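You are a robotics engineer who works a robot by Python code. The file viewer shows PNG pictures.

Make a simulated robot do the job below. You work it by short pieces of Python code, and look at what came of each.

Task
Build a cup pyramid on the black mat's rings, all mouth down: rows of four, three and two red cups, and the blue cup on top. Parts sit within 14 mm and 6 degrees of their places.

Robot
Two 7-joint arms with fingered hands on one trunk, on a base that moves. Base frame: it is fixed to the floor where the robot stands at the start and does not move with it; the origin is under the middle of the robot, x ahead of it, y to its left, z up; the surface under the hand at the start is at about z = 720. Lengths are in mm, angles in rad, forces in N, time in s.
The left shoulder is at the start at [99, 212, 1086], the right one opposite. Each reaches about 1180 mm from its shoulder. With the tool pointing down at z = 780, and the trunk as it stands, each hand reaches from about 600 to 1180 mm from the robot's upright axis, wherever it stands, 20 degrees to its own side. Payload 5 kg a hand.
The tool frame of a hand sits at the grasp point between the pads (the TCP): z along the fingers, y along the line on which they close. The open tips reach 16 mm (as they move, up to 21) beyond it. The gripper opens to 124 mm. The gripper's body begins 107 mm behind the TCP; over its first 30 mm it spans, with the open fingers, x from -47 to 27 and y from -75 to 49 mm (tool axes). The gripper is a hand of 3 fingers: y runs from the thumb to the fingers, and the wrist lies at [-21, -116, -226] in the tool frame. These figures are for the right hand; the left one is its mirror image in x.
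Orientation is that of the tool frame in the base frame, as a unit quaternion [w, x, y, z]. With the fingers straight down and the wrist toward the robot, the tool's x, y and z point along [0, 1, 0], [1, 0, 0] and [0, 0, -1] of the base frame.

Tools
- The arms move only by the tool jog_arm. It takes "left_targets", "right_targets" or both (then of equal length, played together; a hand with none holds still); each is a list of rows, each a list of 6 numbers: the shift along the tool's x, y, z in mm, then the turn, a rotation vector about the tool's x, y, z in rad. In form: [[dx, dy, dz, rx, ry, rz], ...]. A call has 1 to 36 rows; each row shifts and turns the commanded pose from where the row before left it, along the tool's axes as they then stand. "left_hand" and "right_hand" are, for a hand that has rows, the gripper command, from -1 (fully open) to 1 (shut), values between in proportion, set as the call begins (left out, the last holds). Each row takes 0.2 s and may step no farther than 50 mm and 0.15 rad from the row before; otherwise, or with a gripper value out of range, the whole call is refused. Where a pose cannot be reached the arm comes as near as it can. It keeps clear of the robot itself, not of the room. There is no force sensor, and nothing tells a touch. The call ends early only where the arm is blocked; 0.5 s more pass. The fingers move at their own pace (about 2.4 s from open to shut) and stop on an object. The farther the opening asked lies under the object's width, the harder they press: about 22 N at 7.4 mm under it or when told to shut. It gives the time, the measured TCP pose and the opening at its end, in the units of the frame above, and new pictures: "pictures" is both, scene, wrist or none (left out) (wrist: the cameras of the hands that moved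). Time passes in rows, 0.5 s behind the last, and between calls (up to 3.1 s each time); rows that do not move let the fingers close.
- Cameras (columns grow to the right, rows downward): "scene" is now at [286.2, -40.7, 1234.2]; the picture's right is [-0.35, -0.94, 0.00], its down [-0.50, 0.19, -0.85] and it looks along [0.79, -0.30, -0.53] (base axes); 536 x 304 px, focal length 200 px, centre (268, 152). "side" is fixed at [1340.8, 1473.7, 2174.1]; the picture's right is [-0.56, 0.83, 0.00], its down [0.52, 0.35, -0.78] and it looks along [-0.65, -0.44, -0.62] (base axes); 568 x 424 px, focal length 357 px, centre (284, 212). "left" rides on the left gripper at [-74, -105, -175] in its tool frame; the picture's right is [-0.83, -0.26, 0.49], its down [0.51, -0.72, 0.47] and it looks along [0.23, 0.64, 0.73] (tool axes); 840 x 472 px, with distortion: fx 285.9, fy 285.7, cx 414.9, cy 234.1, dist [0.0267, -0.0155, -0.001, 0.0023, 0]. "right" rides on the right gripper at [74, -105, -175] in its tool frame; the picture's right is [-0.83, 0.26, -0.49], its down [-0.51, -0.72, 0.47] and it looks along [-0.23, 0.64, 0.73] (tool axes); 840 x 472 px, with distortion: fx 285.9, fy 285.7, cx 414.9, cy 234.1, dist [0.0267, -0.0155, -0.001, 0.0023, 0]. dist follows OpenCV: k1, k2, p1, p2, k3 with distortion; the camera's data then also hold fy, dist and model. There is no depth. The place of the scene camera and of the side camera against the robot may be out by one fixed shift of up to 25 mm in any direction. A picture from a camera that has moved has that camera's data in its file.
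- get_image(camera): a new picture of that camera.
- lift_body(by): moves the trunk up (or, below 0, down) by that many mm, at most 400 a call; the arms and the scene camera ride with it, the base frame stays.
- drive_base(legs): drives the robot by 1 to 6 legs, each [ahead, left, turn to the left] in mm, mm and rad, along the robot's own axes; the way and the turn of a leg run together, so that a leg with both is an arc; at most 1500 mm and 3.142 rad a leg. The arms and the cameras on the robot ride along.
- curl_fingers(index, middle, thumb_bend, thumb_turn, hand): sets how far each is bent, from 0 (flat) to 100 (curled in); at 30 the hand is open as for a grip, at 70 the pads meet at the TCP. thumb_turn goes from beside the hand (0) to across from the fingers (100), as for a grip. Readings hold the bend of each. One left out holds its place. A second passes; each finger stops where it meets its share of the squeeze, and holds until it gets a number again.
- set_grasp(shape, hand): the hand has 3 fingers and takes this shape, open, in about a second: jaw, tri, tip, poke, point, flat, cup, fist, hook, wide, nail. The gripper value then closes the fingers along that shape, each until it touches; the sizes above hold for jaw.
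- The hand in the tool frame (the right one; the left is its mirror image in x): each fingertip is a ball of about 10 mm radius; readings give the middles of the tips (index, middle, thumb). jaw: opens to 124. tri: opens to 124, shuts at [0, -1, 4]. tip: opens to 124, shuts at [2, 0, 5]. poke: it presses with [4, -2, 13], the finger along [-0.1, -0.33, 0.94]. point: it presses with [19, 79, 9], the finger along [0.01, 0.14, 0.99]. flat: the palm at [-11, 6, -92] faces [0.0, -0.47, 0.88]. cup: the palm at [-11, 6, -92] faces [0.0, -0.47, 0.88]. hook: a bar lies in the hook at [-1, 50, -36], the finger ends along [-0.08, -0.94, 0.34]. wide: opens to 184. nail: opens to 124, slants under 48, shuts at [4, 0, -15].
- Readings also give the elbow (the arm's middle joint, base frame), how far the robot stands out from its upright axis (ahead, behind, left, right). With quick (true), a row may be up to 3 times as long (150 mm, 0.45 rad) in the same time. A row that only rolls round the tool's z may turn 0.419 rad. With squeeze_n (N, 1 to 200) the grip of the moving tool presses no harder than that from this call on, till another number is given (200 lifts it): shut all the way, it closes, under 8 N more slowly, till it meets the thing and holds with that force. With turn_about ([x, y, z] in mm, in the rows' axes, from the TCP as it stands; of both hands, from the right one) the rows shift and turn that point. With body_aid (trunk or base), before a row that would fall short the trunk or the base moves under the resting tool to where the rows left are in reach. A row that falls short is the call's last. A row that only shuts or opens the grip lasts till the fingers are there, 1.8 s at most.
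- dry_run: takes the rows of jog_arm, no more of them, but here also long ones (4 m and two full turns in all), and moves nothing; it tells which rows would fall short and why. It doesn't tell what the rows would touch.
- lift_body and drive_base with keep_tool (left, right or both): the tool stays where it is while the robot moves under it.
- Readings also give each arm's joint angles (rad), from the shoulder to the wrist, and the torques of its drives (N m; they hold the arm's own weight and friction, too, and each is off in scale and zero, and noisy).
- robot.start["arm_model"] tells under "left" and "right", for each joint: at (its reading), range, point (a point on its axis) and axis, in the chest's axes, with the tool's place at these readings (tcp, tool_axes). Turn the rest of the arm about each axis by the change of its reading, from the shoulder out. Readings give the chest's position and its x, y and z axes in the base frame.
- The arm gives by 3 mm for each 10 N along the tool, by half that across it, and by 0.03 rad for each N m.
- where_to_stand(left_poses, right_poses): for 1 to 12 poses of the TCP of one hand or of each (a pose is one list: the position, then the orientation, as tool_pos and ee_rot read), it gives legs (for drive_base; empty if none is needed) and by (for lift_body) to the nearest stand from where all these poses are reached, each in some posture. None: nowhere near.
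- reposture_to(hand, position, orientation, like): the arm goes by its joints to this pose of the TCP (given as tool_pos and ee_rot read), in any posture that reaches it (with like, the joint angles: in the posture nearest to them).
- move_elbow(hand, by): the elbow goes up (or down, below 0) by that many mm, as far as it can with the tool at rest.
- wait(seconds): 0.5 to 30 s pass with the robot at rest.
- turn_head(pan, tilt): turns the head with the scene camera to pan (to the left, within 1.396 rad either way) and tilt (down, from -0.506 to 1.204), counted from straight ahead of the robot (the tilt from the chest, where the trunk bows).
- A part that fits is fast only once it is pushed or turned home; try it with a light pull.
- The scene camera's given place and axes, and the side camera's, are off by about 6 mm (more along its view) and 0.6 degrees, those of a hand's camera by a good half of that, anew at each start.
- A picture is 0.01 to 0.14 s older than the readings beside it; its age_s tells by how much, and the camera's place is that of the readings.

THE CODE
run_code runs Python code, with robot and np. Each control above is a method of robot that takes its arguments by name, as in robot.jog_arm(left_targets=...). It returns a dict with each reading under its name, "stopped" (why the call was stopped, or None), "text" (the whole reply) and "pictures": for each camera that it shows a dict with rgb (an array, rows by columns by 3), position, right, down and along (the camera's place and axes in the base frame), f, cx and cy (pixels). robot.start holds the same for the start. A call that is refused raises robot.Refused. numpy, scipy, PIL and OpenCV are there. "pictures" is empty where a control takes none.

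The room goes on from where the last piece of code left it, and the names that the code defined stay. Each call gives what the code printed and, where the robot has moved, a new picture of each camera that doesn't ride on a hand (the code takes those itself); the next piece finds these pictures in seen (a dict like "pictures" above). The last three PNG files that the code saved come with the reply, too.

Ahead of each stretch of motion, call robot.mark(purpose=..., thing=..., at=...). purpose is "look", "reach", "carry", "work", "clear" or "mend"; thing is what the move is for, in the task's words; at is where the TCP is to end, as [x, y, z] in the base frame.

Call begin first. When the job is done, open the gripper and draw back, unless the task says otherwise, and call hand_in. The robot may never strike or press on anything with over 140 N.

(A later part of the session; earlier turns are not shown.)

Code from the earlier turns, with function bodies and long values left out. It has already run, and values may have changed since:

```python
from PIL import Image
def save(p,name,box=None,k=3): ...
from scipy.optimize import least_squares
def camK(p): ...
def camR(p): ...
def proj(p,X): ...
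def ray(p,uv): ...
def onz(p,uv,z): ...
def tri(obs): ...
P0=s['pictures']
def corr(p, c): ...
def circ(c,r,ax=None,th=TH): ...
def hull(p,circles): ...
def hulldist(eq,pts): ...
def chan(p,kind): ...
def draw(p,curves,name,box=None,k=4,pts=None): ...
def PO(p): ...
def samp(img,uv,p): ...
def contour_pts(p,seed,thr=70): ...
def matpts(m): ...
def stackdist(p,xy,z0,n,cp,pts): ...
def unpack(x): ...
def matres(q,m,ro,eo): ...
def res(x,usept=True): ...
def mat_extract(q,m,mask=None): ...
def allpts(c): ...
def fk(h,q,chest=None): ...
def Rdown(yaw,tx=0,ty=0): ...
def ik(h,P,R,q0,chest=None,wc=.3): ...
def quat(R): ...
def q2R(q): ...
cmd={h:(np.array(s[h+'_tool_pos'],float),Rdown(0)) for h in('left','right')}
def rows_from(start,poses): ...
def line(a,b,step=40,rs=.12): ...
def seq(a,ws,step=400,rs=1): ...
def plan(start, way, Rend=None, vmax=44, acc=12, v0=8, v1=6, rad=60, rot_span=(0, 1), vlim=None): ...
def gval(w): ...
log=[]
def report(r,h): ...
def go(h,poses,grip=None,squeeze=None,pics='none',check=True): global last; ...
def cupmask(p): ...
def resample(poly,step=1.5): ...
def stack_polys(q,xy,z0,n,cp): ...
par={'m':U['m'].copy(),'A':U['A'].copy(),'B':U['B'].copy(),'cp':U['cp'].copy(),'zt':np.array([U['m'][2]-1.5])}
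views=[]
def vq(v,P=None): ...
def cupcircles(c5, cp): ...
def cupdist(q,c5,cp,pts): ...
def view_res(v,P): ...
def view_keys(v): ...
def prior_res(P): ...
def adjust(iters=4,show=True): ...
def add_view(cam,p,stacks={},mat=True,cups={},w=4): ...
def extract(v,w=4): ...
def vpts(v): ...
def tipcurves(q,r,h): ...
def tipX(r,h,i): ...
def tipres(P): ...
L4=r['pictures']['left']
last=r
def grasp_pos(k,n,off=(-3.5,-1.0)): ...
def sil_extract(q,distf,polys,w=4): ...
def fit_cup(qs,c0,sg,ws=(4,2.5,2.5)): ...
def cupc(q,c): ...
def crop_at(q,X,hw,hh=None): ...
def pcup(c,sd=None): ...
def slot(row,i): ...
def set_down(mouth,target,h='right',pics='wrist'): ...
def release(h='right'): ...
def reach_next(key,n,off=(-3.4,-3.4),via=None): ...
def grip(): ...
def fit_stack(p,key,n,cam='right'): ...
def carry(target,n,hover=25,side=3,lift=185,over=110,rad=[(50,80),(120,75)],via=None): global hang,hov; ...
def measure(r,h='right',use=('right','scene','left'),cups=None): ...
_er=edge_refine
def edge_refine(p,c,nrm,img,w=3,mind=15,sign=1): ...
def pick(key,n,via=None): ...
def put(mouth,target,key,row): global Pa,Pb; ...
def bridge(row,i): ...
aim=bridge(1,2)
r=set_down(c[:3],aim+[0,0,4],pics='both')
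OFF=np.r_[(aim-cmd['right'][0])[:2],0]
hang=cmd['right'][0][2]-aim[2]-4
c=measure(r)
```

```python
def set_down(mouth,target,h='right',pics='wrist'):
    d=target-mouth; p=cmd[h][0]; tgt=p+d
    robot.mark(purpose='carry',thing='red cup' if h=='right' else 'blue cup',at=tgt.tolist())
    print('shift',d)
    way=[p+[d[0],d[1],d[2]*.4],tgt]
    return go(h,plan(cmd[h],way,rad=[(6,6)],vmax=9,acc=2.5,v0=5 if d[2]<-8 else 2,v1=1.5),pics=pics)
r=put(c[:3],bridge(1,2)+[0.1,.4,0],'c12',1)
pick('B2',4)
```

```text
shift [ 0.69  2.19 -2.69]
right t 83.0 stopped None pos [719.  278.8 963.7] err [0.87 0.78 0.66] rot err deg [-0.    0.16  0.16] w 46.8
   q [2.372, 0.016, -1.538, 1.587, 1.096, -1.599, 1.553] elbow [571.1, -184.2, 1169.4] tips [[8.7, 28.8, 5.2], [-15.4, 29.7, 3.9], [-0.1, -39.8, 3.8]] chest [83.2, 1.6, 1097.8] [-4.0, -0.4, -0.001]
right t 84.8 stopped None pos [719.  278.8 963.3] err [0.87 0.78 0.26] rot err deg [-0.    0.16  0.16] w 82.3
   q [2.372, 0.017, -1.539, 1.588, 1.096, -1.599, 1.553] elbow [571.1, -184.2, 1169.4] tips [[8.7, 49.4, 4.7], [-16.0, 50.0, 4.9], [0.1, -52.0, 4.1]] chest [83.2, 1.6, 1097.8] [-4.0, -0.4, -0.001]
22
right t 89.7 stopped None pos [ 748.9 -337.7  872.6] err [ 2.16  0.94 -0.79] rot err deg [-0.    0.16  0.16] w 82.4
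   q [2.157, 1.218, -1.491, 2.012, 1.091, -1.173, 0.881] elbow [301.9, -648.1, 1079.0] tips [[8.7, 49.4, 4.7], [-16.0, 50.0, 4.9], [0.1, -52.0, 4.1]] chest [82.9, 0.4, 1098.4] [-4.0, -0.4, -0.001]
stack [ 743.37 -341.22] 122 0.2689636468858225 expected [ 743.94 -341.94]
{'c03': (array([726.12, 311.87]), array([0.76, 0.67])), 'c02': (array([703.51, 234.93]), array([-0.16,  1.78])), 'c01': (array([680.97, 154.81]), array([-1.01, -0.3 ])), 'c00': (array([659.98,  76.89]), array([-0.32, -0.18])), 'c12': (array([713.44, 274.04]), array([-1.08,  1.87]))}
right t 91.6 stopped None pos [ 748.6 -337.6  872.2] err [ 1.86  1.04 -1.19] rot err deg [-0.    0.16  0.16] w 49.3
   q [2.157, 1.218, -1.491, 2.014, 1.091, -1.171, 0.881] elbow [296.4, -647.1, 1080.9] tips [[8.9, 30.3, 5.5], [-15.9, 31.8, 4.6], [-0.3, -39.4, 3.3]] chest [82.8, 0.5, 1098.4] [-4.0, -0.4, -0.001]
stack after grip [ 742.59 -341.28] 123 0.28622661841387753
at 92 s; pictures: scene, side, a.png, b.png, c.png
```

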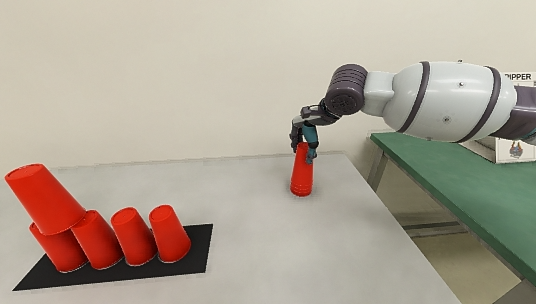

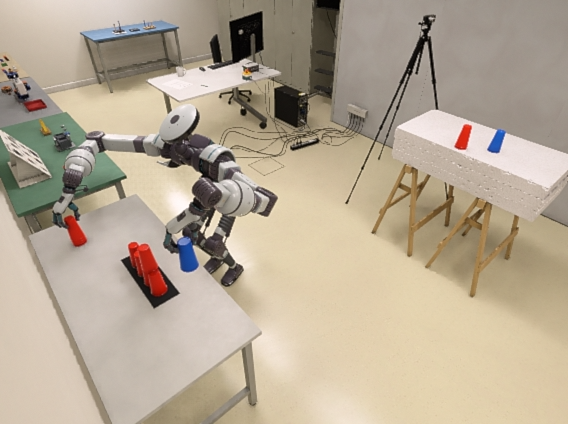

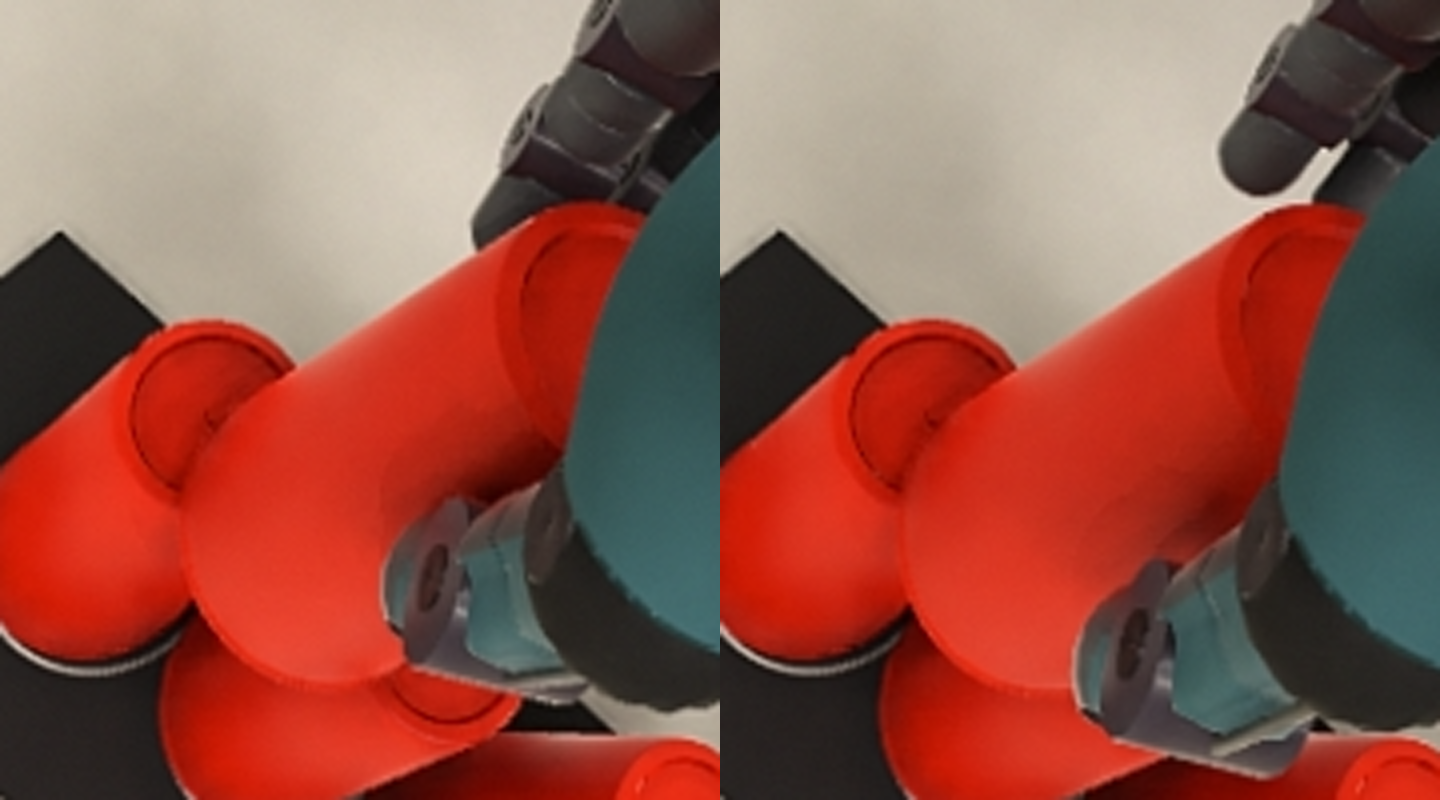

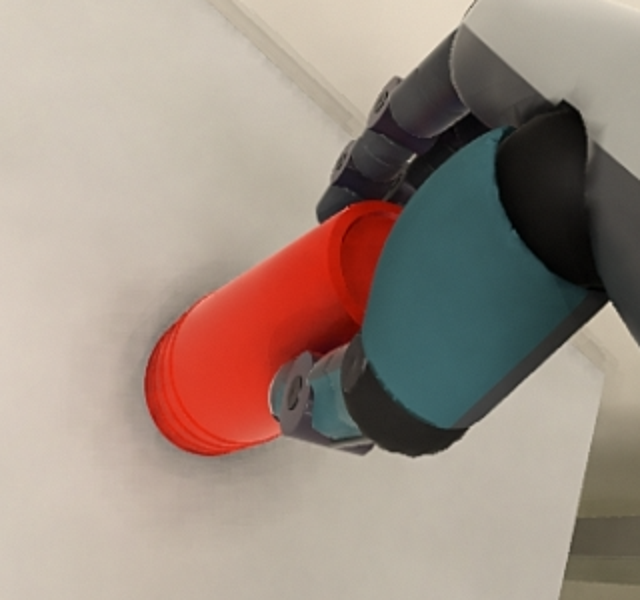

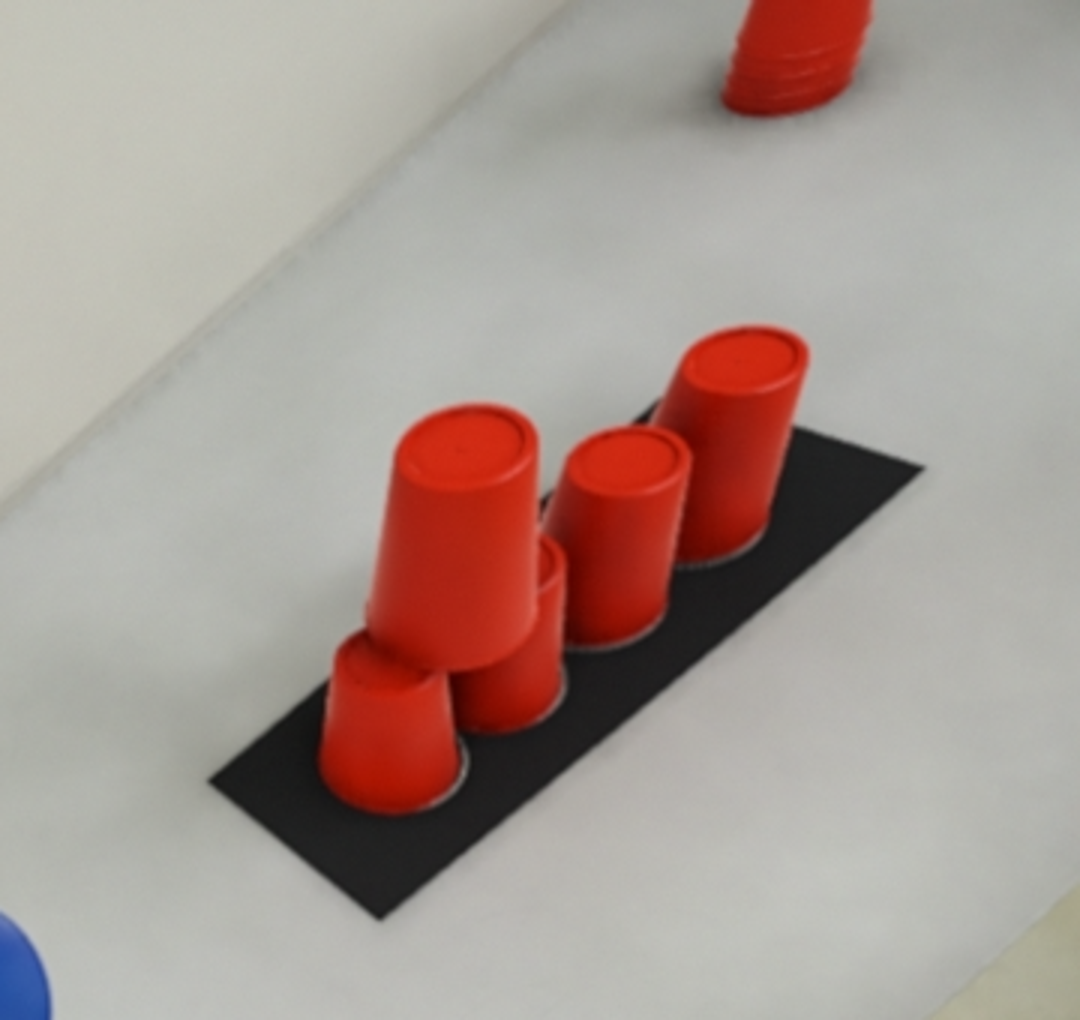

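```python
def carry(target,n,hover=12,side=3,lift=185,over=85,rad=[(50,80),(110,55)],via=None):
    global hang,hov
    _,_,u,_=matpts(par['m'])
    p0=cmd['right'][0]; hang=p0[2]-(par['zt'][0]+(n-1)*par['cp'][4])-1
    place=target-OFF+[0,0,hang]; hov=place+[0,0,hover]-u*side
    robot.mark(purpose='carry',thing='red cup',at=place.tolist())
    ps=plan(cmd['right'],[p0+[0,0,lift]]+(via or [])+[hov+[0,0,over]-u*side*3,hov],rad=rad,v0=4,acc=9,vlim=lambda sg,L:2.5+.42*(L-sg)); print(len(ps))
    return go('right',ps,pics='both')
OFF=np.array([-4.0,-3.3,0])
r=carry(bridge(1,1),4)
c=measure(r); print('aim',bridge(1,1))
```

```text
24
right t 96.9 stopped None pos [695.9 194.4 977.7] err [ 0.46 -0.88  1.74] rot err deg [-0.    0.16  0.16] w 42.8
   q [2.386, 0.195, -1.513, 1.806, 1.122, -1.639, 1.58] elbow [565.4, -268.3, 1173.8] tips [[9.5, 26.8, 4.8], [-14.8, 29.1, 4.6], [-0.4, -37.5, 3.7]] chest [83.8, -0.3, 1097.3] [-4.0, -0.4, -0.001]
expected [691.44 191.98 870.1 ] 
hand cam mouth [691.25 188.17 870.16] lean deg [0.04 0.21] +- [0.67 0.43 1.  ] [0.76 0.48]
all mouth [689.83 188.96 870.45] lean deg [ 0.47 -0.03] +- [0.43 0.3  0.24] [0.25 0.22] [43, 41, 50] [438, 311, 323]
{'c03': array([726.15, 311.99]), 'c02': array([703.54, 235.05]), 'c01': array([681.01, 154.96]), 'c00': array([660.02,  76.97]), 'c12': array([713.49, 273.91])} H 134.93070663804767 matz 723.126002163419
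aim [692.28 195.   858.06]
at 97 s; pictures: scene, side, a.png, b.png, c.png
```

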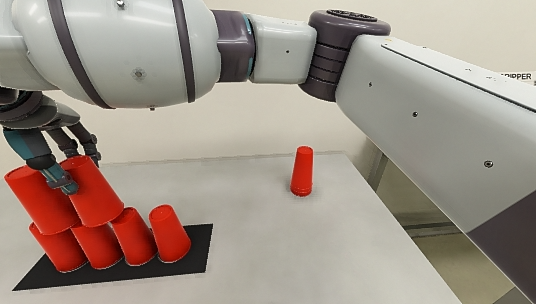

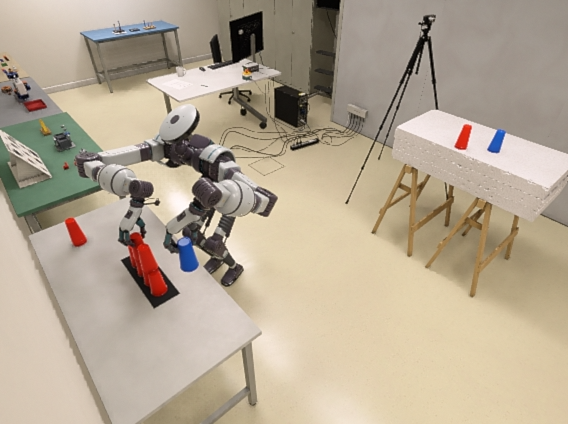

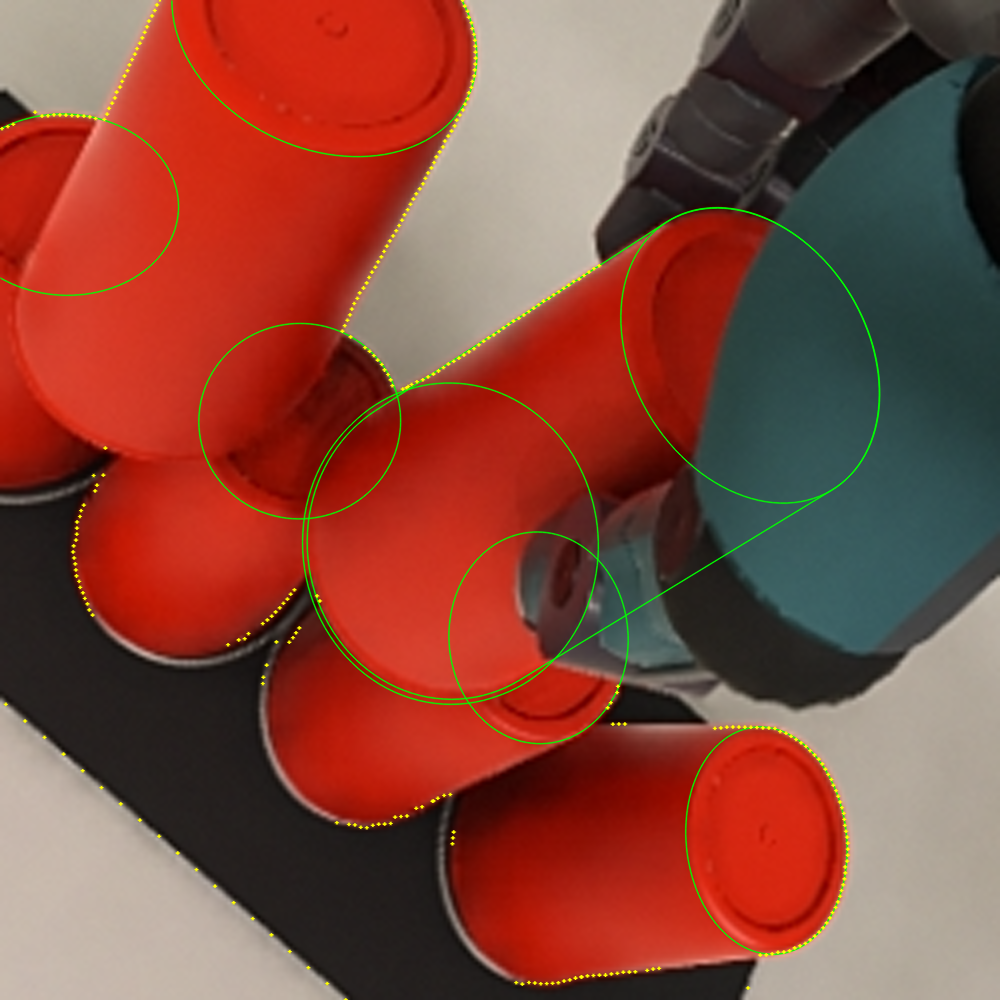

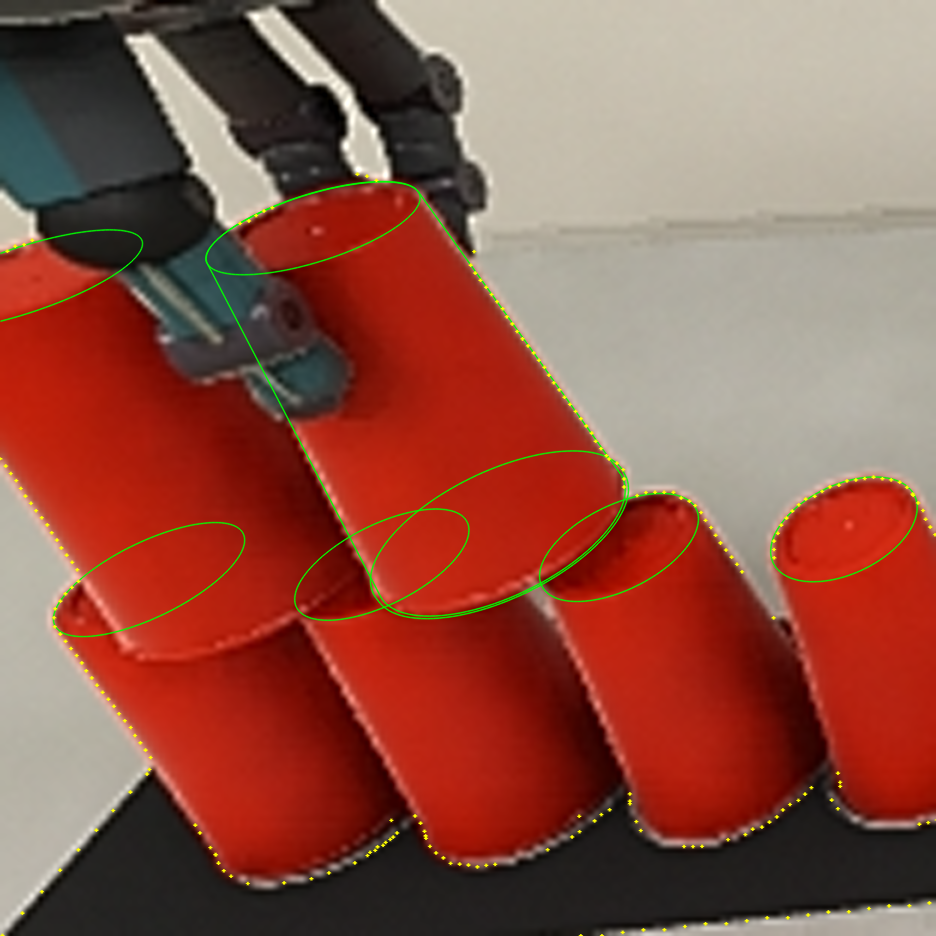

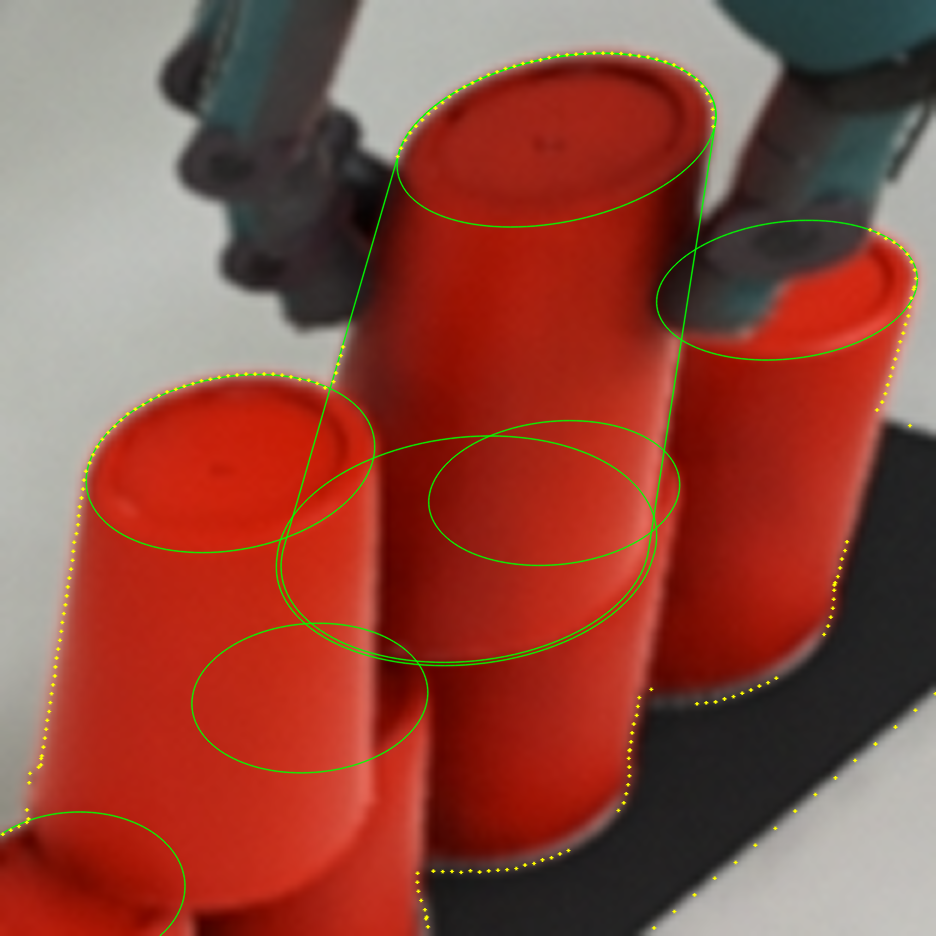

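```python
print(last['left_width'],last['left_fingertips'])
aim=bridge(1,1)+[0,-.4,0]
r=set_down(np.array([690.1,188.8,870.45]),aim+[0,0,.3],pics='both')
OFF=np.r_[(aim-cmd['right'][0])[:2],0]; hang=cmd['right'][0][2]-aim[2]-.3
c=measure(r); print('aim',bridge(1,1))
```

```text
40.9 [[-8.3, 26.7, 5.0], [14.9, 30.2, 5.0], [0.4, -34.2, 3.9]]
shift [  2.18   5.8  -12.09]
right t 98.1 stopped None pos [697.7 201.8 964.8] err [0.09 0.72 0.94] rot err deg [-0.08  0.08  0.16] w 42.2
   q [2.37, 0.18, -1.532, 1.792, 1.105, -1.621, 1.588] elbow [568.1, -259.7, 1169.8] tips [[9.5, 26.8, 4.8], [-15.6, 29.6, 4.8], [-1.0, -37.5, 4.0]] chest [82.9, -0.2, 1099.6] [-4.0, -0.4, -0.001]
expected [692.28 194.6  858.36] 
hand cam mouth [694.46 195.47 858.4 ] lean deg [0.11 0.16] +- [0.66 0.44 1.  ] [0.78 0.5 ]
all mouth [693.5  195.97 857.96] lean deg [0.28 0.15] +- [0.48 0.31 0.26] [0.27 0.23] [36, 40, 43] [443, 304, 326]
{'c03': array([726.2 , 311.98]), 'c02': array([703.61, 235.05]), 'c01': array([681.05, 155.02]), 'c00': array([660.06,  76.98]), 'c12': array([713.48, 273.72])} H 134.95903532761298 matz 723.1256131156052
aim [692.33 195.03 858.08]
at 98 s; pictures: scene, side, a.png, b.png, c.png
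```

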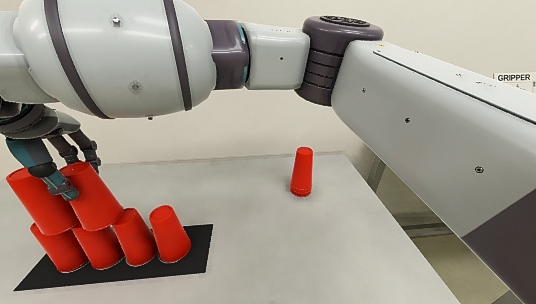

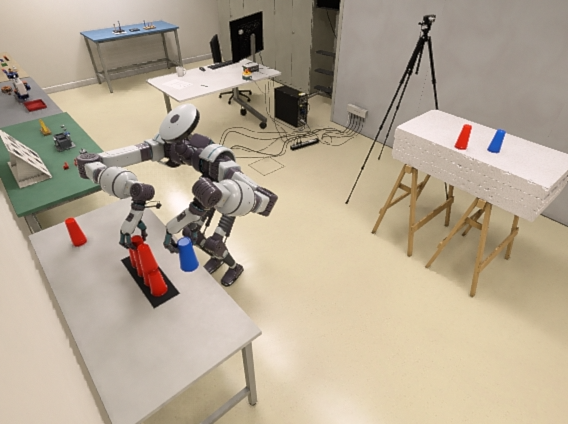

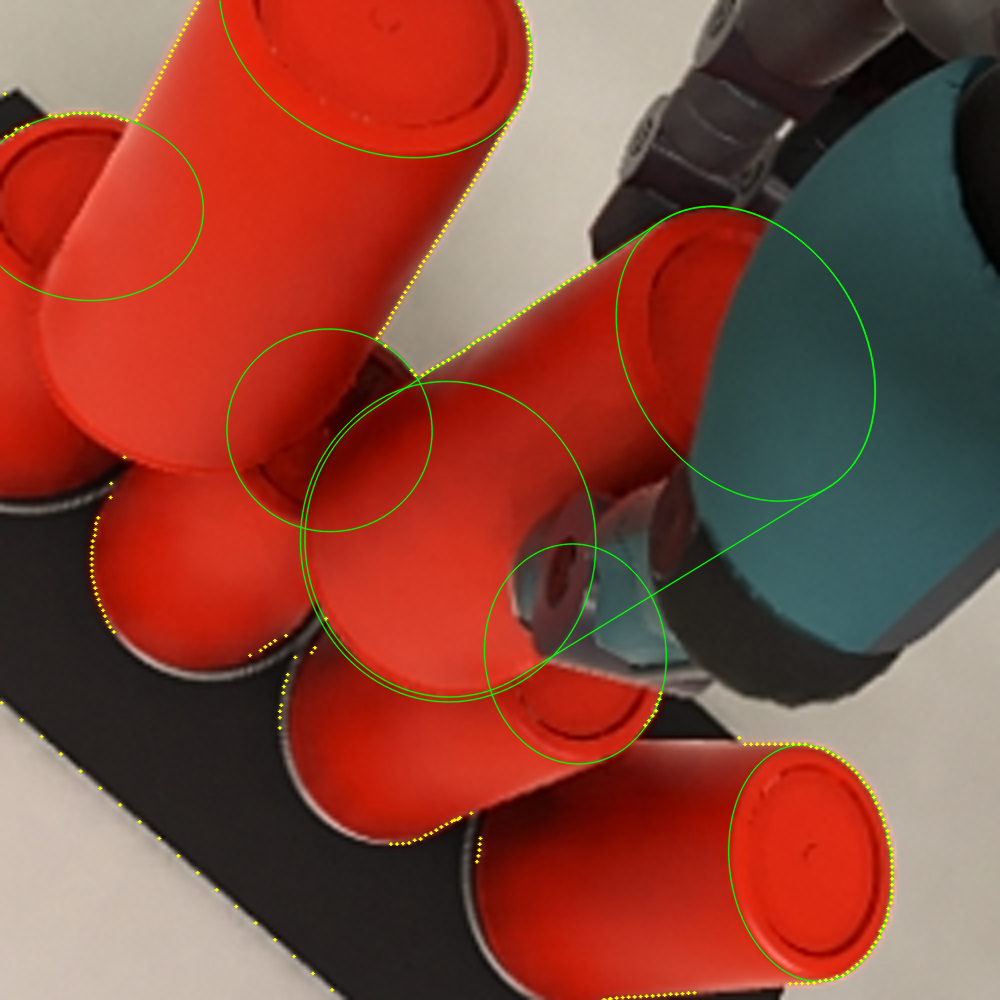

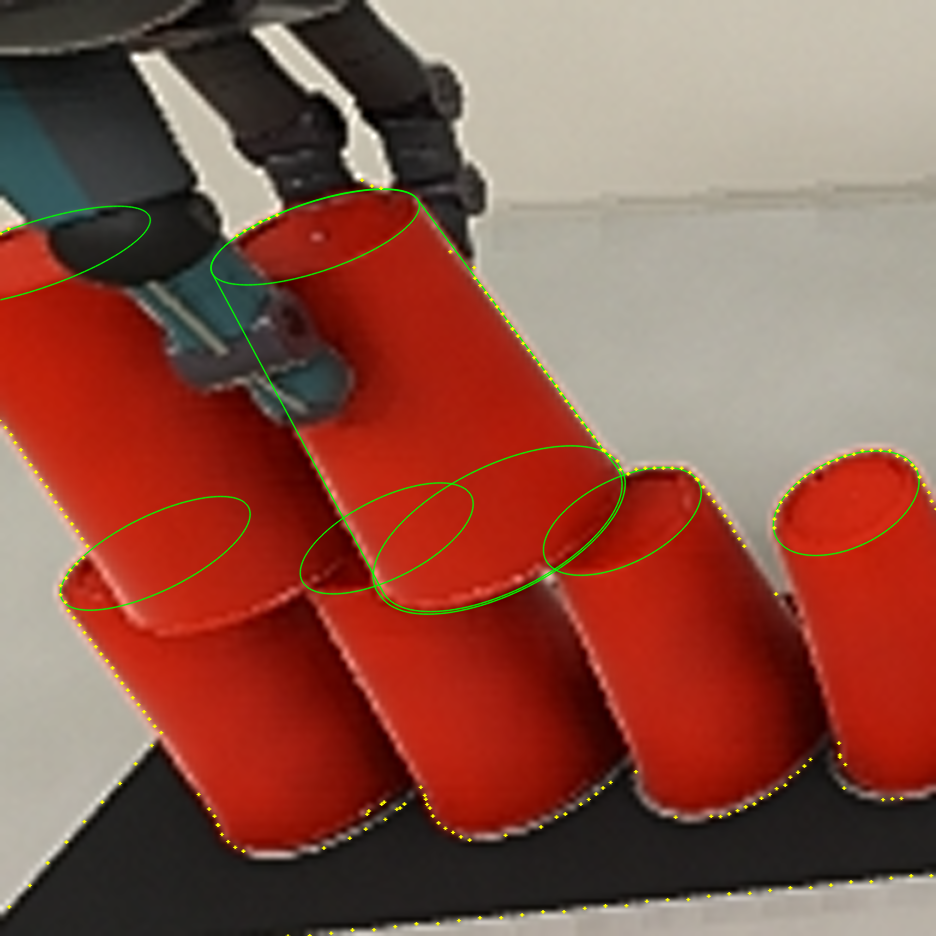

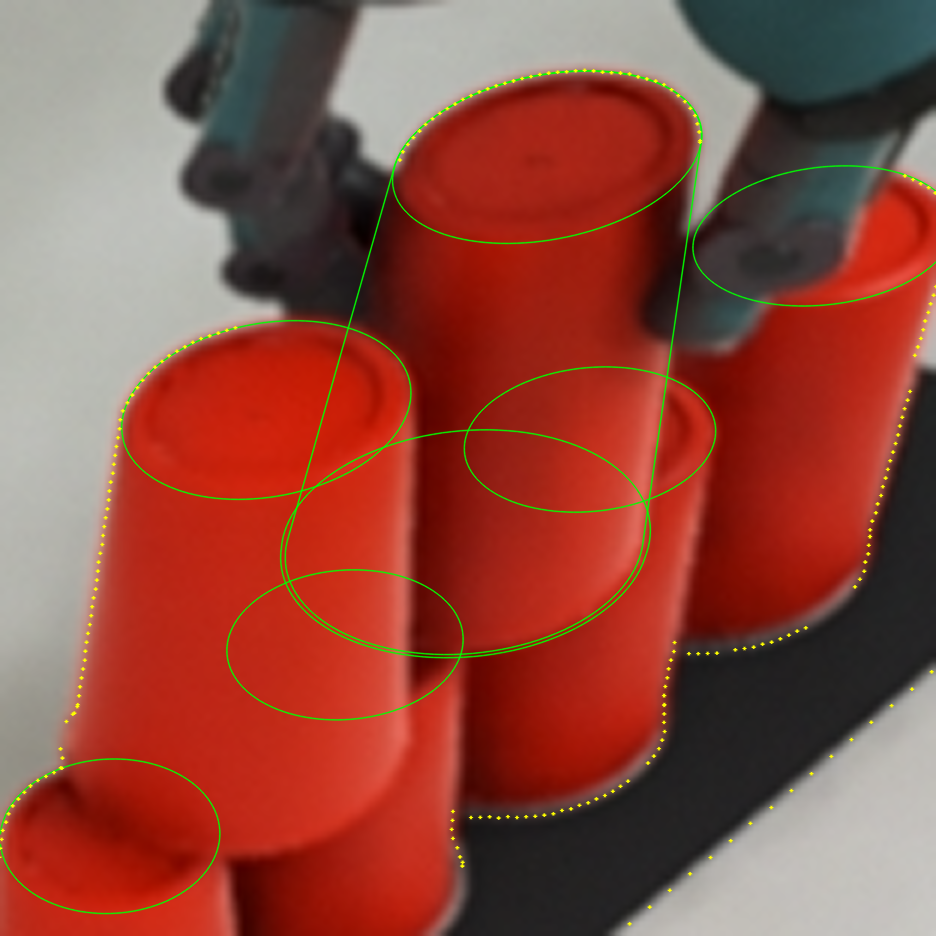

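```python
for h,cm,rr in log: print(rr['time'],rr['left_width'],rr['left_fingertips'],rr['left_bend'])
Ln=robot.get_image(camera='left')['pictures']['left']
lv=[v for v in views if v['cam']=='left']
ims=[draw(p,[],None,(340,200,520,400),4) for p in(L4,lv[len(lv)//2]['p'],Ln)]
Image.fromarray(np.hstack(ims)).save('a.png')
```

```text
3.5 84.3 [[-7.8, 50.8, 4.8], [14.8, 50.1, 4.8], [0.2, -52.0, 3.8]] [43.0, 44.0, 43.0, 99.0]
4.9 84.3 [[-7.8, 50.8, 4.8], [14.8, 50.1, 4.8], [0.2, -52.0, 3.8]] [43.0, 44.0, 43.0, 99.0]
7.5 48.1 [[-9.6, 31.2, 4.7], [15.1, 32.9, 4.6], [0.2, -37.1, 3.4]] [56.0, 55.0, 53.0, 100.0]
8.7 48.1 [[-9.6, 31.2, 4.7], [15.1, 32.9, 4.6], [0.2, -37.1, 3.4]] [56.0, 55.0, 53.0, 100.0]
14.5 46.8 [[-7.8, 31.5, 5.1], [14.7, 32.2, 4.2], [-0.8, -37.5, 4.0]] [56.0, 55.0, 54.0, 100.0]
22.0 46.8 [[-7.8, 31.5, 5.1], [14.7, 32.2, 4.2], [-0.8, -37.5, 4.0]] [56.0, 55.0, 54.0, 100.0]
23.9 46.6 [[-7.8, 31.5, 5.1], [14.7, 32.2, 4.2], [1.4, -36.7, 3.6]] [56.0, 55.0, 54.0, 100.0]
28.6 46.6 [[-7.8, 31.5, 5.1], [14.7, 32.2, 4.2], [0.1, -37.6, 3.5]] [56.0, 55.0, 54.0, 100.0]
30.0 46.6 [[-7.8, 31.5, 5.1], [14.7, 32.2, 4.2], [0.1, -37.6, 3.5]] [56.0, 55.0, 54.0, 100.0]
31.5 46.6 [[-7.8, 31.5, 5.1], [14.7, 32.2, 4.2], [0.1, -37.6, 3.5]] [56.0, 55.0, 54.0, 100.0]
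35.8 46.6 [[-7.8, 31.5, 5.1], [14.7, 32.2, 4.2], [0.1, -37.6, 3.5]] [56.0, 55.0, 54.0, 100.0]
37.9 46.6 [[-7.8, 31.5, 5.1], [14.7, 32.2, 4.2], [0.1, -37.6, 3.5]] [56.0, 55.0, 54.0, 100.0]
42.5 46.6 [[-7.8, 31.5, 5.1], [14.7, 32.2, 4.2], [0.1, -37.6, 3.5]] [56.0, 55.0, 54.0, 100.0]
43.7 46.6 [[-7.8, 31.5, 5.1], [14.7, 32.2, 4.2], [0.1, -37.6, 3.5]] [56.0, 55.0, 54.0, 100.0]
45.3 46.6 [[-7.8, 31.5, 5.1], [14.7, 32.2, 4.2], [0.1, -37.6, 3.5]] [56.0, 55.0, 54.0, 100.0]
49.4 46.6 [[-7.8, 31.5, 5.1], [14.7, 32.2, 4.2], [0.1, -37.6, 3.5]] [56.0, 55.0, 54.0, 100.0]
51.4 46.6 [[-7.8, 31.5, 5.1], [14.7, 32.2, 4.2], [0.1, -37.6, 3.5]] [56.0, 55.0, 54.0, 100.0]
55.5 46.6 [[-7.8, 31.5, 5.1], [14.7, 32.2, 4.2], [0.1, -37.6, 3.5]] [56.0, 55.0, 54.0, 100.0]
56.9 46.6 [[-7.8, 31.5, 5.1], [14.7, 32.2, 4.2], [0.1, -37.6, 3.5]] [56.0, 55.0, 54.0, 100.0]
58.5 46.6 [[-7.8, 31.5, 5.1], [14.7, 32.2, 4.2], [0.1, -37.6, 3.5]] [56.0, 55.0, 54.0, 100.0]
62.2 46.6 [[-7.8, 31.5, 5.1], [14.7, 32.2, 4.2], [0.1, -37.6, 3.5]] [56.0, 55.0, 54.0, 100.0]
64.1 46.6 [[-7.8, 31.5, 5.1], [14.7, 32.2, 4.2], [0.1, -37.6, 3.5]] [56.0, 55.0, 54.0, 100.0]
67.2 47.7 [[-7.8, 31.5, 5.1], [14.7, 32.2, 4.2], [-0.4, -36.5, 2.4]] [56.0, 55.0, 55.0, 100.0]
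68.5 47.7 [[-7.8, 31.5, 5.1], [14.7, 32.2, 4.2], [-1.5, -37.0, 3.1]] [56.0, 55.0, 55.0, 100.0]
70.1 47.8 [[-7.8, 31.5, 5.1], [14.7, 32.2, 4.2], [0.5, -38.4, 3.7]] [56.0, 55.0, 55.0, 100.0]
74.1 47.8 [[-7.8, 31.5, 5.1], [14.7, 32.2, 4.2], [0.5, -38.4, 3.7]] [56.0, 55.0, 55.0, 100.0]
76.0 47.8 [[-7.8, 31.5, 5.1], [14.7, 32.2, 4.2], [0.5, -38.4, 3.7]] [56.0, 55.0, 55.0, 100.0]
81.0 46.9 [[-7.8, 31.5, 5.1], [14.7, 32.2, 4.2], [-0.3, -36.8, 4.2]] [56.0, 55.0, 55.0, 100.0]
82.3 47.6 [[-7.8, 31.5, 5.1], [16.0, 32.8, 3.7], [-0.3, -36.8, 4.2]] [56.0, 55.0, 55.0, 100.0]
83.0 47.6 [[-7.8, 31.5, 5.1], [16.0, 32.8, 3.7], [-0.3, -36.8, 4.2]] [56.0, 55.0, 55.0, 100.0]
84.8 44.4 [[-7.6, 28.0, 5.6], [15.5, 31.3, 3.5], [0.3, -35.2, 4.3]] [58.0, 56.0, 56.0, 100.0]
89.7 44.3 [[-7.8, 28.8, 4.9], [16.2, 31.2, 4.3], [0.3, -35.2, 4.3]] [58.0, 56.0, 56.0, 100.0]
91.6 44.2 [[-7.8, 28.8, 4.9], [16.2, 31.2, 4.3], [0.3, -35.2, 4.3]] [58.0, 56.0, 55.0, 100.0]
96.9 40.9 [[-8.3, 26.7, 5.0], [14.9, 30.2, 5.0], [0.4, -34.2, 3.9]] [59.0, 56.0, 56.0, 100.0]
98.1 40.9 [[-8.3, 26.7, 5.0], [14.9, 30.2, 5.0], [0.4, -34.2, 3.9]] [59.0, 56.0, 56.0, 100.0]
at 98 s; pictures: none, as the robot has not moved
```

View /workdir/runs/start0/a.png

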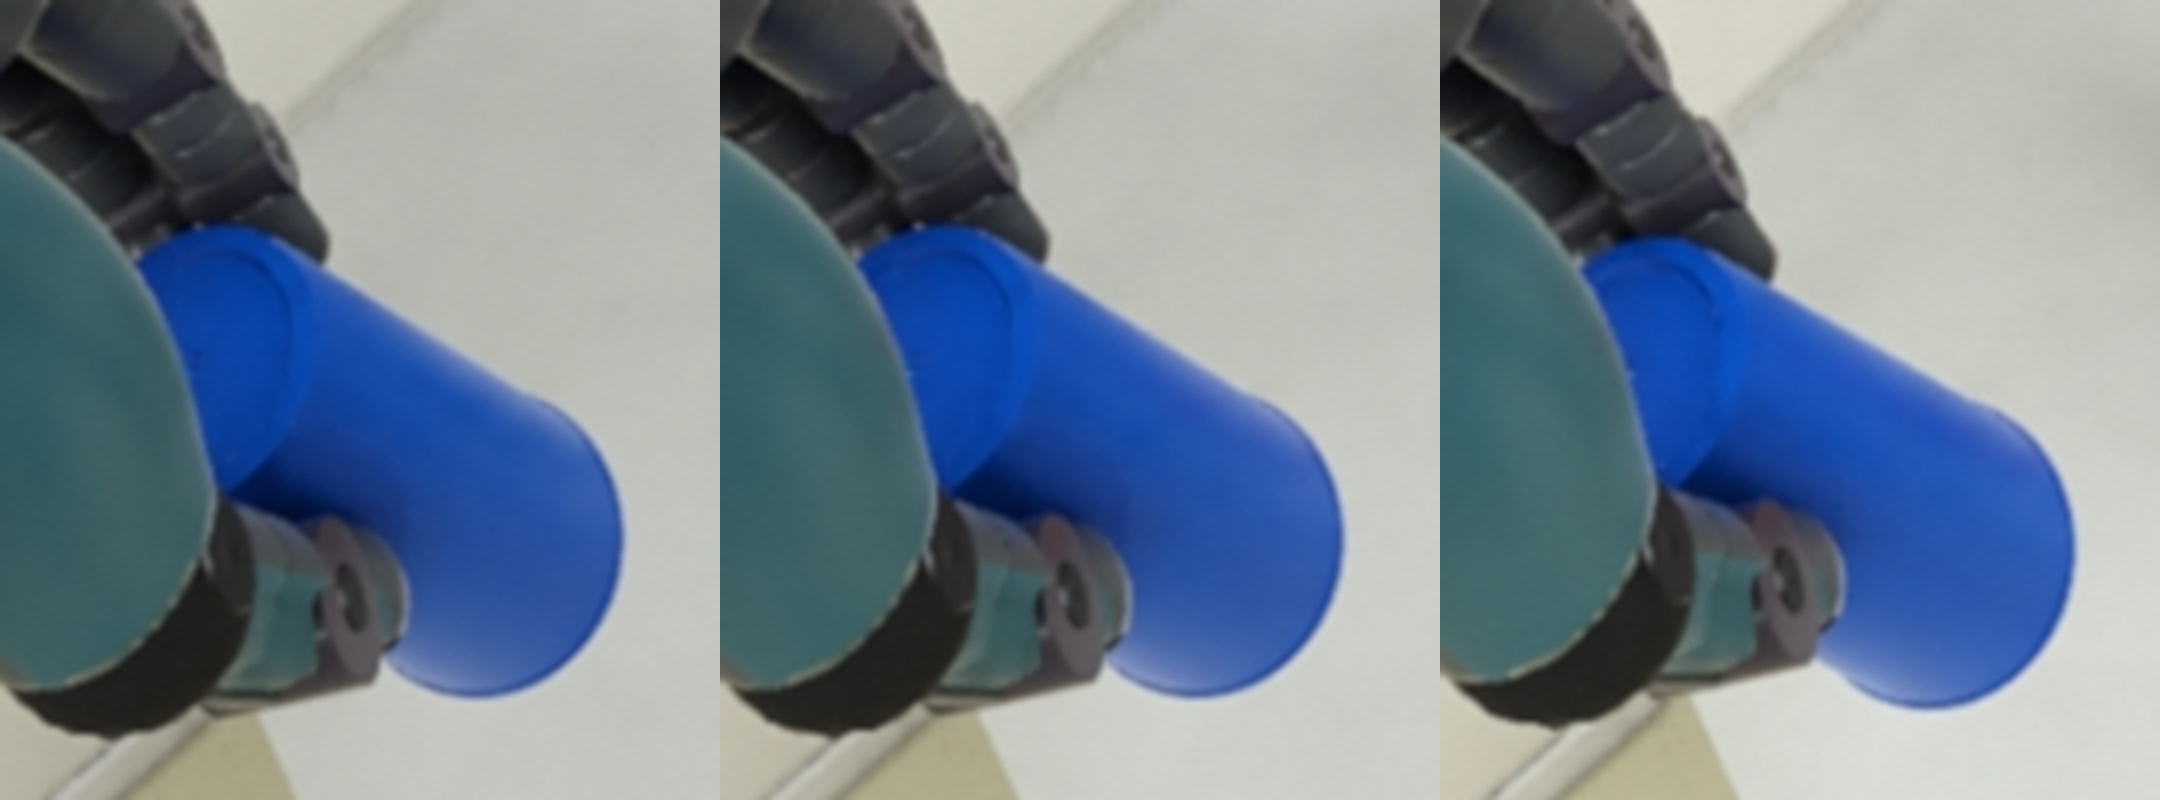

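```python
MOUNT={'left':np.array([-74.,-105,-175]),'right':np.array([74.,-105,-175])}
refR={'left':camR(P0['left'])@Rdown(0),'right':camR(P0['right'])@Rdown(0)}
def toolcam(p,h):
    # the hand camera in an upright frame tied to the tool (X = tool y, Y = tool x, Z = -tool z)
    q=dict(p); R=refR[h]@Rdown(0).T; q['right'],q['down'],q['along']=R; q['position']=Rdown(0)@MOUNT[h]
    return corr(q,par['c_'+h])
def toparc(q,c,w=3):
    a=proj(q,cupcircles(c,par['cp'])[0][0]); cc,n=resample(a); Y=chan(q,'Y'); sat=chan(q,'sat'); cm=cupmask(q).astype(float)
    ok=(cupdist(q,c,par['cp'],cc)>-.3)&(samp(cm,cc-3*n,q)>.9)&(samp(sat,cc+4*n,q)<45)&(samp(Y,cc+4*n,q)<80)
    return _er(q,cc[ok],n[ok],sat,w,15,-1)
def inhand(p,h,c0=None):
    q=toolcam(p,h); c0=np.array([-2,3 if h=='left' else -4,-106,0,0.]) if c0 is None else c0; c=c0.copy(); cp=par['cp']
    for w in(5,3,3):
        pts=np.vstack([sil_extract(q,lambda x:cupdist(q,c,cp,x),[hull(q,cc)[0] for cc in cupcircles(c,cp)],w),toparc(q,c,w)])
        so=least_squares(lambda c:np.r_[cupdist(q,c,cp,pts)/.7,(c-c0)/[6,6,6,.05,.05]],c,loss='cauchy',x_scale=[1,1,1,.01,.01]); c=so.x
    return c,q,pts
for v in lv[4:]:
    c,q,pts=inhand(v['p'],'left'); print(v['id'],pcup(c),len(pts))
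c,q,pts=inhand(Ln,'left'); print(pcup(c))
draw(q,cupc(q,c)+[proj(q,circ(Rdown(0)@t,10,Rdown(0)@t-q['position'])) for t in np.array(last['left_fingertips'])],'b.png',(340,200,520,400),5,pts)
```

```text
7 mouth [   0.06    5.48 -109.75] lean deg [-1.43 -1.22] 147
14 mouth [   0.12    5.29 -109.62] lean deg [-1.52 -1.28] 147
17 mouth [  -0.      5.33 -109.34] lean deg [-1.58 -1.31] 150
20 mouth [  -0.33    5.19 -107.94] lean deg [-1.98 -1.54] 158
22 mouth [  -0.14    5.37 -108.93] lean deg [-1.69 -1.41] 154
25 mouth [  -0.17    5.34 -108.78] lean deg [-1.73 -1.41] 153
27 mouth [  -0.17    5.4  -108.86] lean deg [-1.72 -1.42] 152
30 mouth [  -1.36    3.99 -109.82] lean deg [1.97 1.49] 127
32 mouth [  -1.04    3.87 -108.73] lean deg [-1.46 -0.61] 154
35 mouth [  -1.98    4.09 -109.64] lean deg [2.42 1.5 ] 128
38 mouth [  -1.19    5.49 -109.87] lean deg [2.31 0.88] 123
40 mouth [  -2.64    5.24 -109.98] lean deg [-0.61 -0.6 ] 148
43 mouth [  -3.17    3.84 -110.54] lean deg [-0.48  0.38] 160
46 mouth [  -3.17    3.84 -110.53] lean deg [-0.49  0.39] 160
mouth [  -3.19    3.84 -110.44] lean deg [-0.5   0.38]
at 98 s; pictures: b.png
```

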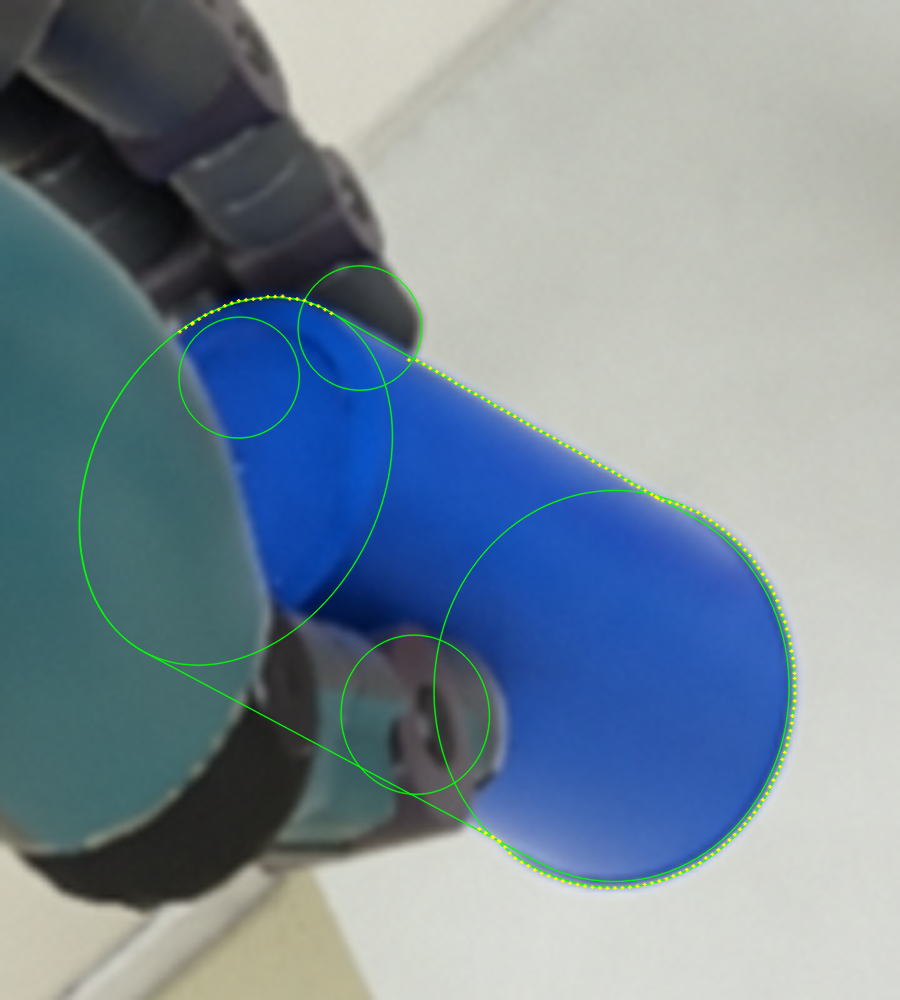

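```python
robot.mark(purpose='clear',thing='red cup',at=(cmd['right'][0]+[0,0,70]).tolist())
print(last['right_bend'],last['right_width'])
for h,cm,rr in log[5:]: print(rr['time'],rr['right_width'],rr['right_bend'],rr['right_fingertips'])
r=go('right',[cmd['right']],grip=gval(45.5),pics='wrist',check=False)
print(r['right_bend'],r['left_width'],r['left_bend'])
Pa=views[-3]['p']; Pb=r['pictures']['right']
Image.fromarray(np.hstack([draw(p,[],None,(280,200,460,400),4) for p in(Pa,Pb)])).save('d.png')
```

```text
[59.0, 57.0, 54.0, 100.0] 42.2
22.0 81.4 [44.0, 43.0, 45.0, 99.0] [[8.1, 50.3, 5.5], [-14.6, 51.3, 4.8], [0.8, -52.3, 3.6]]
23.9 50.3 [55.0, 55.0, 52.0, 100.0] [[7.7, 33.4, 5.2], [-15.8, 33.4, 4.8], [0.2, -37.8, 2.4]]
28.6 48.9 [55.0, 55.0, 54.0, 100.0] [[9.2, 32.8, 4.4], [-16.2, 33.6, 4.6], [0.2, -37.8, 2.4]]
30.0 48.9 [55.0, 55.0, 54.0, 100.0] [[9.2, 32.8, 4.4], [-16.2, 33.6, 4.6], [0.1, -35.8, 3.4]]
31.5 80.2 [44.0, 43.0, 45.0, 99.0] [[9.7, 50.4, 4.7], [-15.8, 51.0, 4.7], [0.1, -52.8, 3.4]]
35.8 80.2 [43.0, 43.0, 45.0, 99.0] [[9.7, 50.4, 4.7], [-15.8, 51.0, 4.7], [0.1, -52.8, 3.4]]
37.9 49.0 [55.0, 55.0, 54.0, 100.0] [[8.9, 32.9, 4.8], [-16.3, 32.8, 4.8], [0.0, -36.7, 3.9]]
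42.5 48.2 [56.0, 55.0, 54.0, 100.0] [[9.0, 31.6, 5.1], [-16.3, 32.8, 4.8], [0.0, -36.7, 3.9]]
43.7 48.2 [56.0, 55.0, 54.0, 100.0] [[9.0, 31.6, 5.1], [-16.3, 32.8, 4.8], [0.0, -36.7, 3.9]]
45.3 81.0 [44.0, 44.0, 44.0, 99.0] [[9.1, 50.0, 4.6], [-15.6, 51.3, 5.4], [-0.3, -52.3, 3.8]]
49.4 81.1 [44.0, 44.0, 44.0, 99.0] [[9.1, 50.0, 4.6], [-15.6, 51.3, 5.4], [-0.3, -52.3, 3.8]]
51.4 48.9 [56.0, 55.0, 54.0, 100.0] [[8.8, 32.0, 5.0], [-14.7, 33.0, 4.9], [-0.1, -37.1, 3.3]]
55.5 47.7 [56.0, 55.0, 53.0, 100.0] [[7.6, 31.0, 4.8], [-14.9, 32.0, 5.0], [-0.1, -37.1, 3.3]]
56.9 47.7 [56.0, 55.0, 53.0, 100.0] [[7.6, 31.0, 4.8], [-14.9, 32.0, 5.0], [-0.1, -37.1, 3.3]]
58.5 83.5 [44.0, 43.0, 43.0, 99.0] [[8.2, 50.2, 5.3], [-16.2, 51.0, 4.9], [0.1, -53.2, 4.4]]
62.2 84.2 [44.0, 43.0, 43.0, 99.0] [[9.1, 50.7, 4.9], [-16.2, 51.0, 4.9], [0.1, -53.2, 4.4]]
64.1 49.3 [58.0, 56.0, 53.0, 100.0] [[8.4, 28.2, 5.0], [-15.9, 31.2, 4.4], [0.4, -41.7, 3.4]]
67.2 45.6 [58.0, 56.0, 53.0, 100.0] [[8.7, 27.5, 4.8], [-15.9, 31.2, 4.4], [0.4, -39.6, 3.7]]
68.5 47.0 [58.0, 57.0, 54.0, 100.0] [[8.7, 27.5, 4.8], [-15.2, 29.6, 4.8], [0.4, -39.2, 2.5]]
70.1 80.6 [44.0, 44.0, 44.0, 99.0] [[8.9, 49.5, 5.2], [-15.0, 50.4, 3.6], [0.7, -52.9, 3.3]]
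74.1 80.5 [44.0, 44.0, 44.0, 99.0] [[8.9, 49.5, 5.2], [-15.0, 50.4, 3.6], [-0.3, -52.3, 2.3]]
76.0 49.3 [57.0, 56.0, 53.0, 100.0] [[9.0, 30.0, 5.0], [-15.1, 31.7, 5.1], [0.0, -41.2, 3.3]]
81.0 46.8 [58.0, 57.0, 54.0, 100.0] [[8.7, 28.8, 5.2], [-15.4, 29.7, 3.9], [-0.1, -39.8, 3.8]]
82.3 46.8 [58.0, 57.0, 54.0, 100.0] [[8.7, 28.8, 5.2], [-15.4, 29.7, 3.9], [-0.1, -39.8, 3.8]]
83.0 46.8 [58.0, 57.0, 54.0, 100.0] [[8.7, 28.8, 5.2], [-15.4, 29.7, 3.9], [-0.1, -39.8, 3.8]]
84.8 82.3 [44.0, 44.0, 43.0, 99.0] [[8.7, 49.4, 4.7], [-16.0, 50.0, 4.9], [0.1, -52.0, 4.1]]
89.7 82.4 [44.0, 44.0, 43.0, 99.0] [[8.7, 49.4, 4.7], [-16.0, 50.0, 4.9], [0.1, -52.0, 4.1]]
91.6 49.3 [56.0, 56.0, 53.0, 100.0] [[8.9, 30.3, 5.5], [-15.9, 31.8, 4.6], [-0.3, -39.4, 3.3]]
96.9 42.8 [59.0, 57.0, 54.0, 100.0] [[9.5, 26.8, 4.8], [-14.8, 29.1, 4.6], [-0.4, -37.5, 3.7]]
98.1 42.2 [59.0, 57.0, 54.0, 100.0] [[9.5, 26.8, 4.8], [-15.6, 29.6, 4.8], [-1.0, -37.5, 4.0]]
right t 98.8 stopped None pos [698.6 202.8 965.1] err [0.99 1.72 1.24] rot err deg [-0.    0.16  0.16] w 45.6
   q [2.37, 0.18, -1.532, 1.792, 1.105, -1.621, 1.588] elbow [569.6, -262.3, 1166.7] tips [[9.6, 29.4, 4.8], [-16.2, 30.7, 4.5], [-0.3, -39.8, 4.0]] chest [83.2, -0.2, 1099.5] [-4.0, -0.4, -0.001]
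[57.0, 56.0, 52.0, 100.0] 40.9 [59.0, 56.0, 56.0, 100.0]
at 99 s; pictures: scene, side, d.png
```

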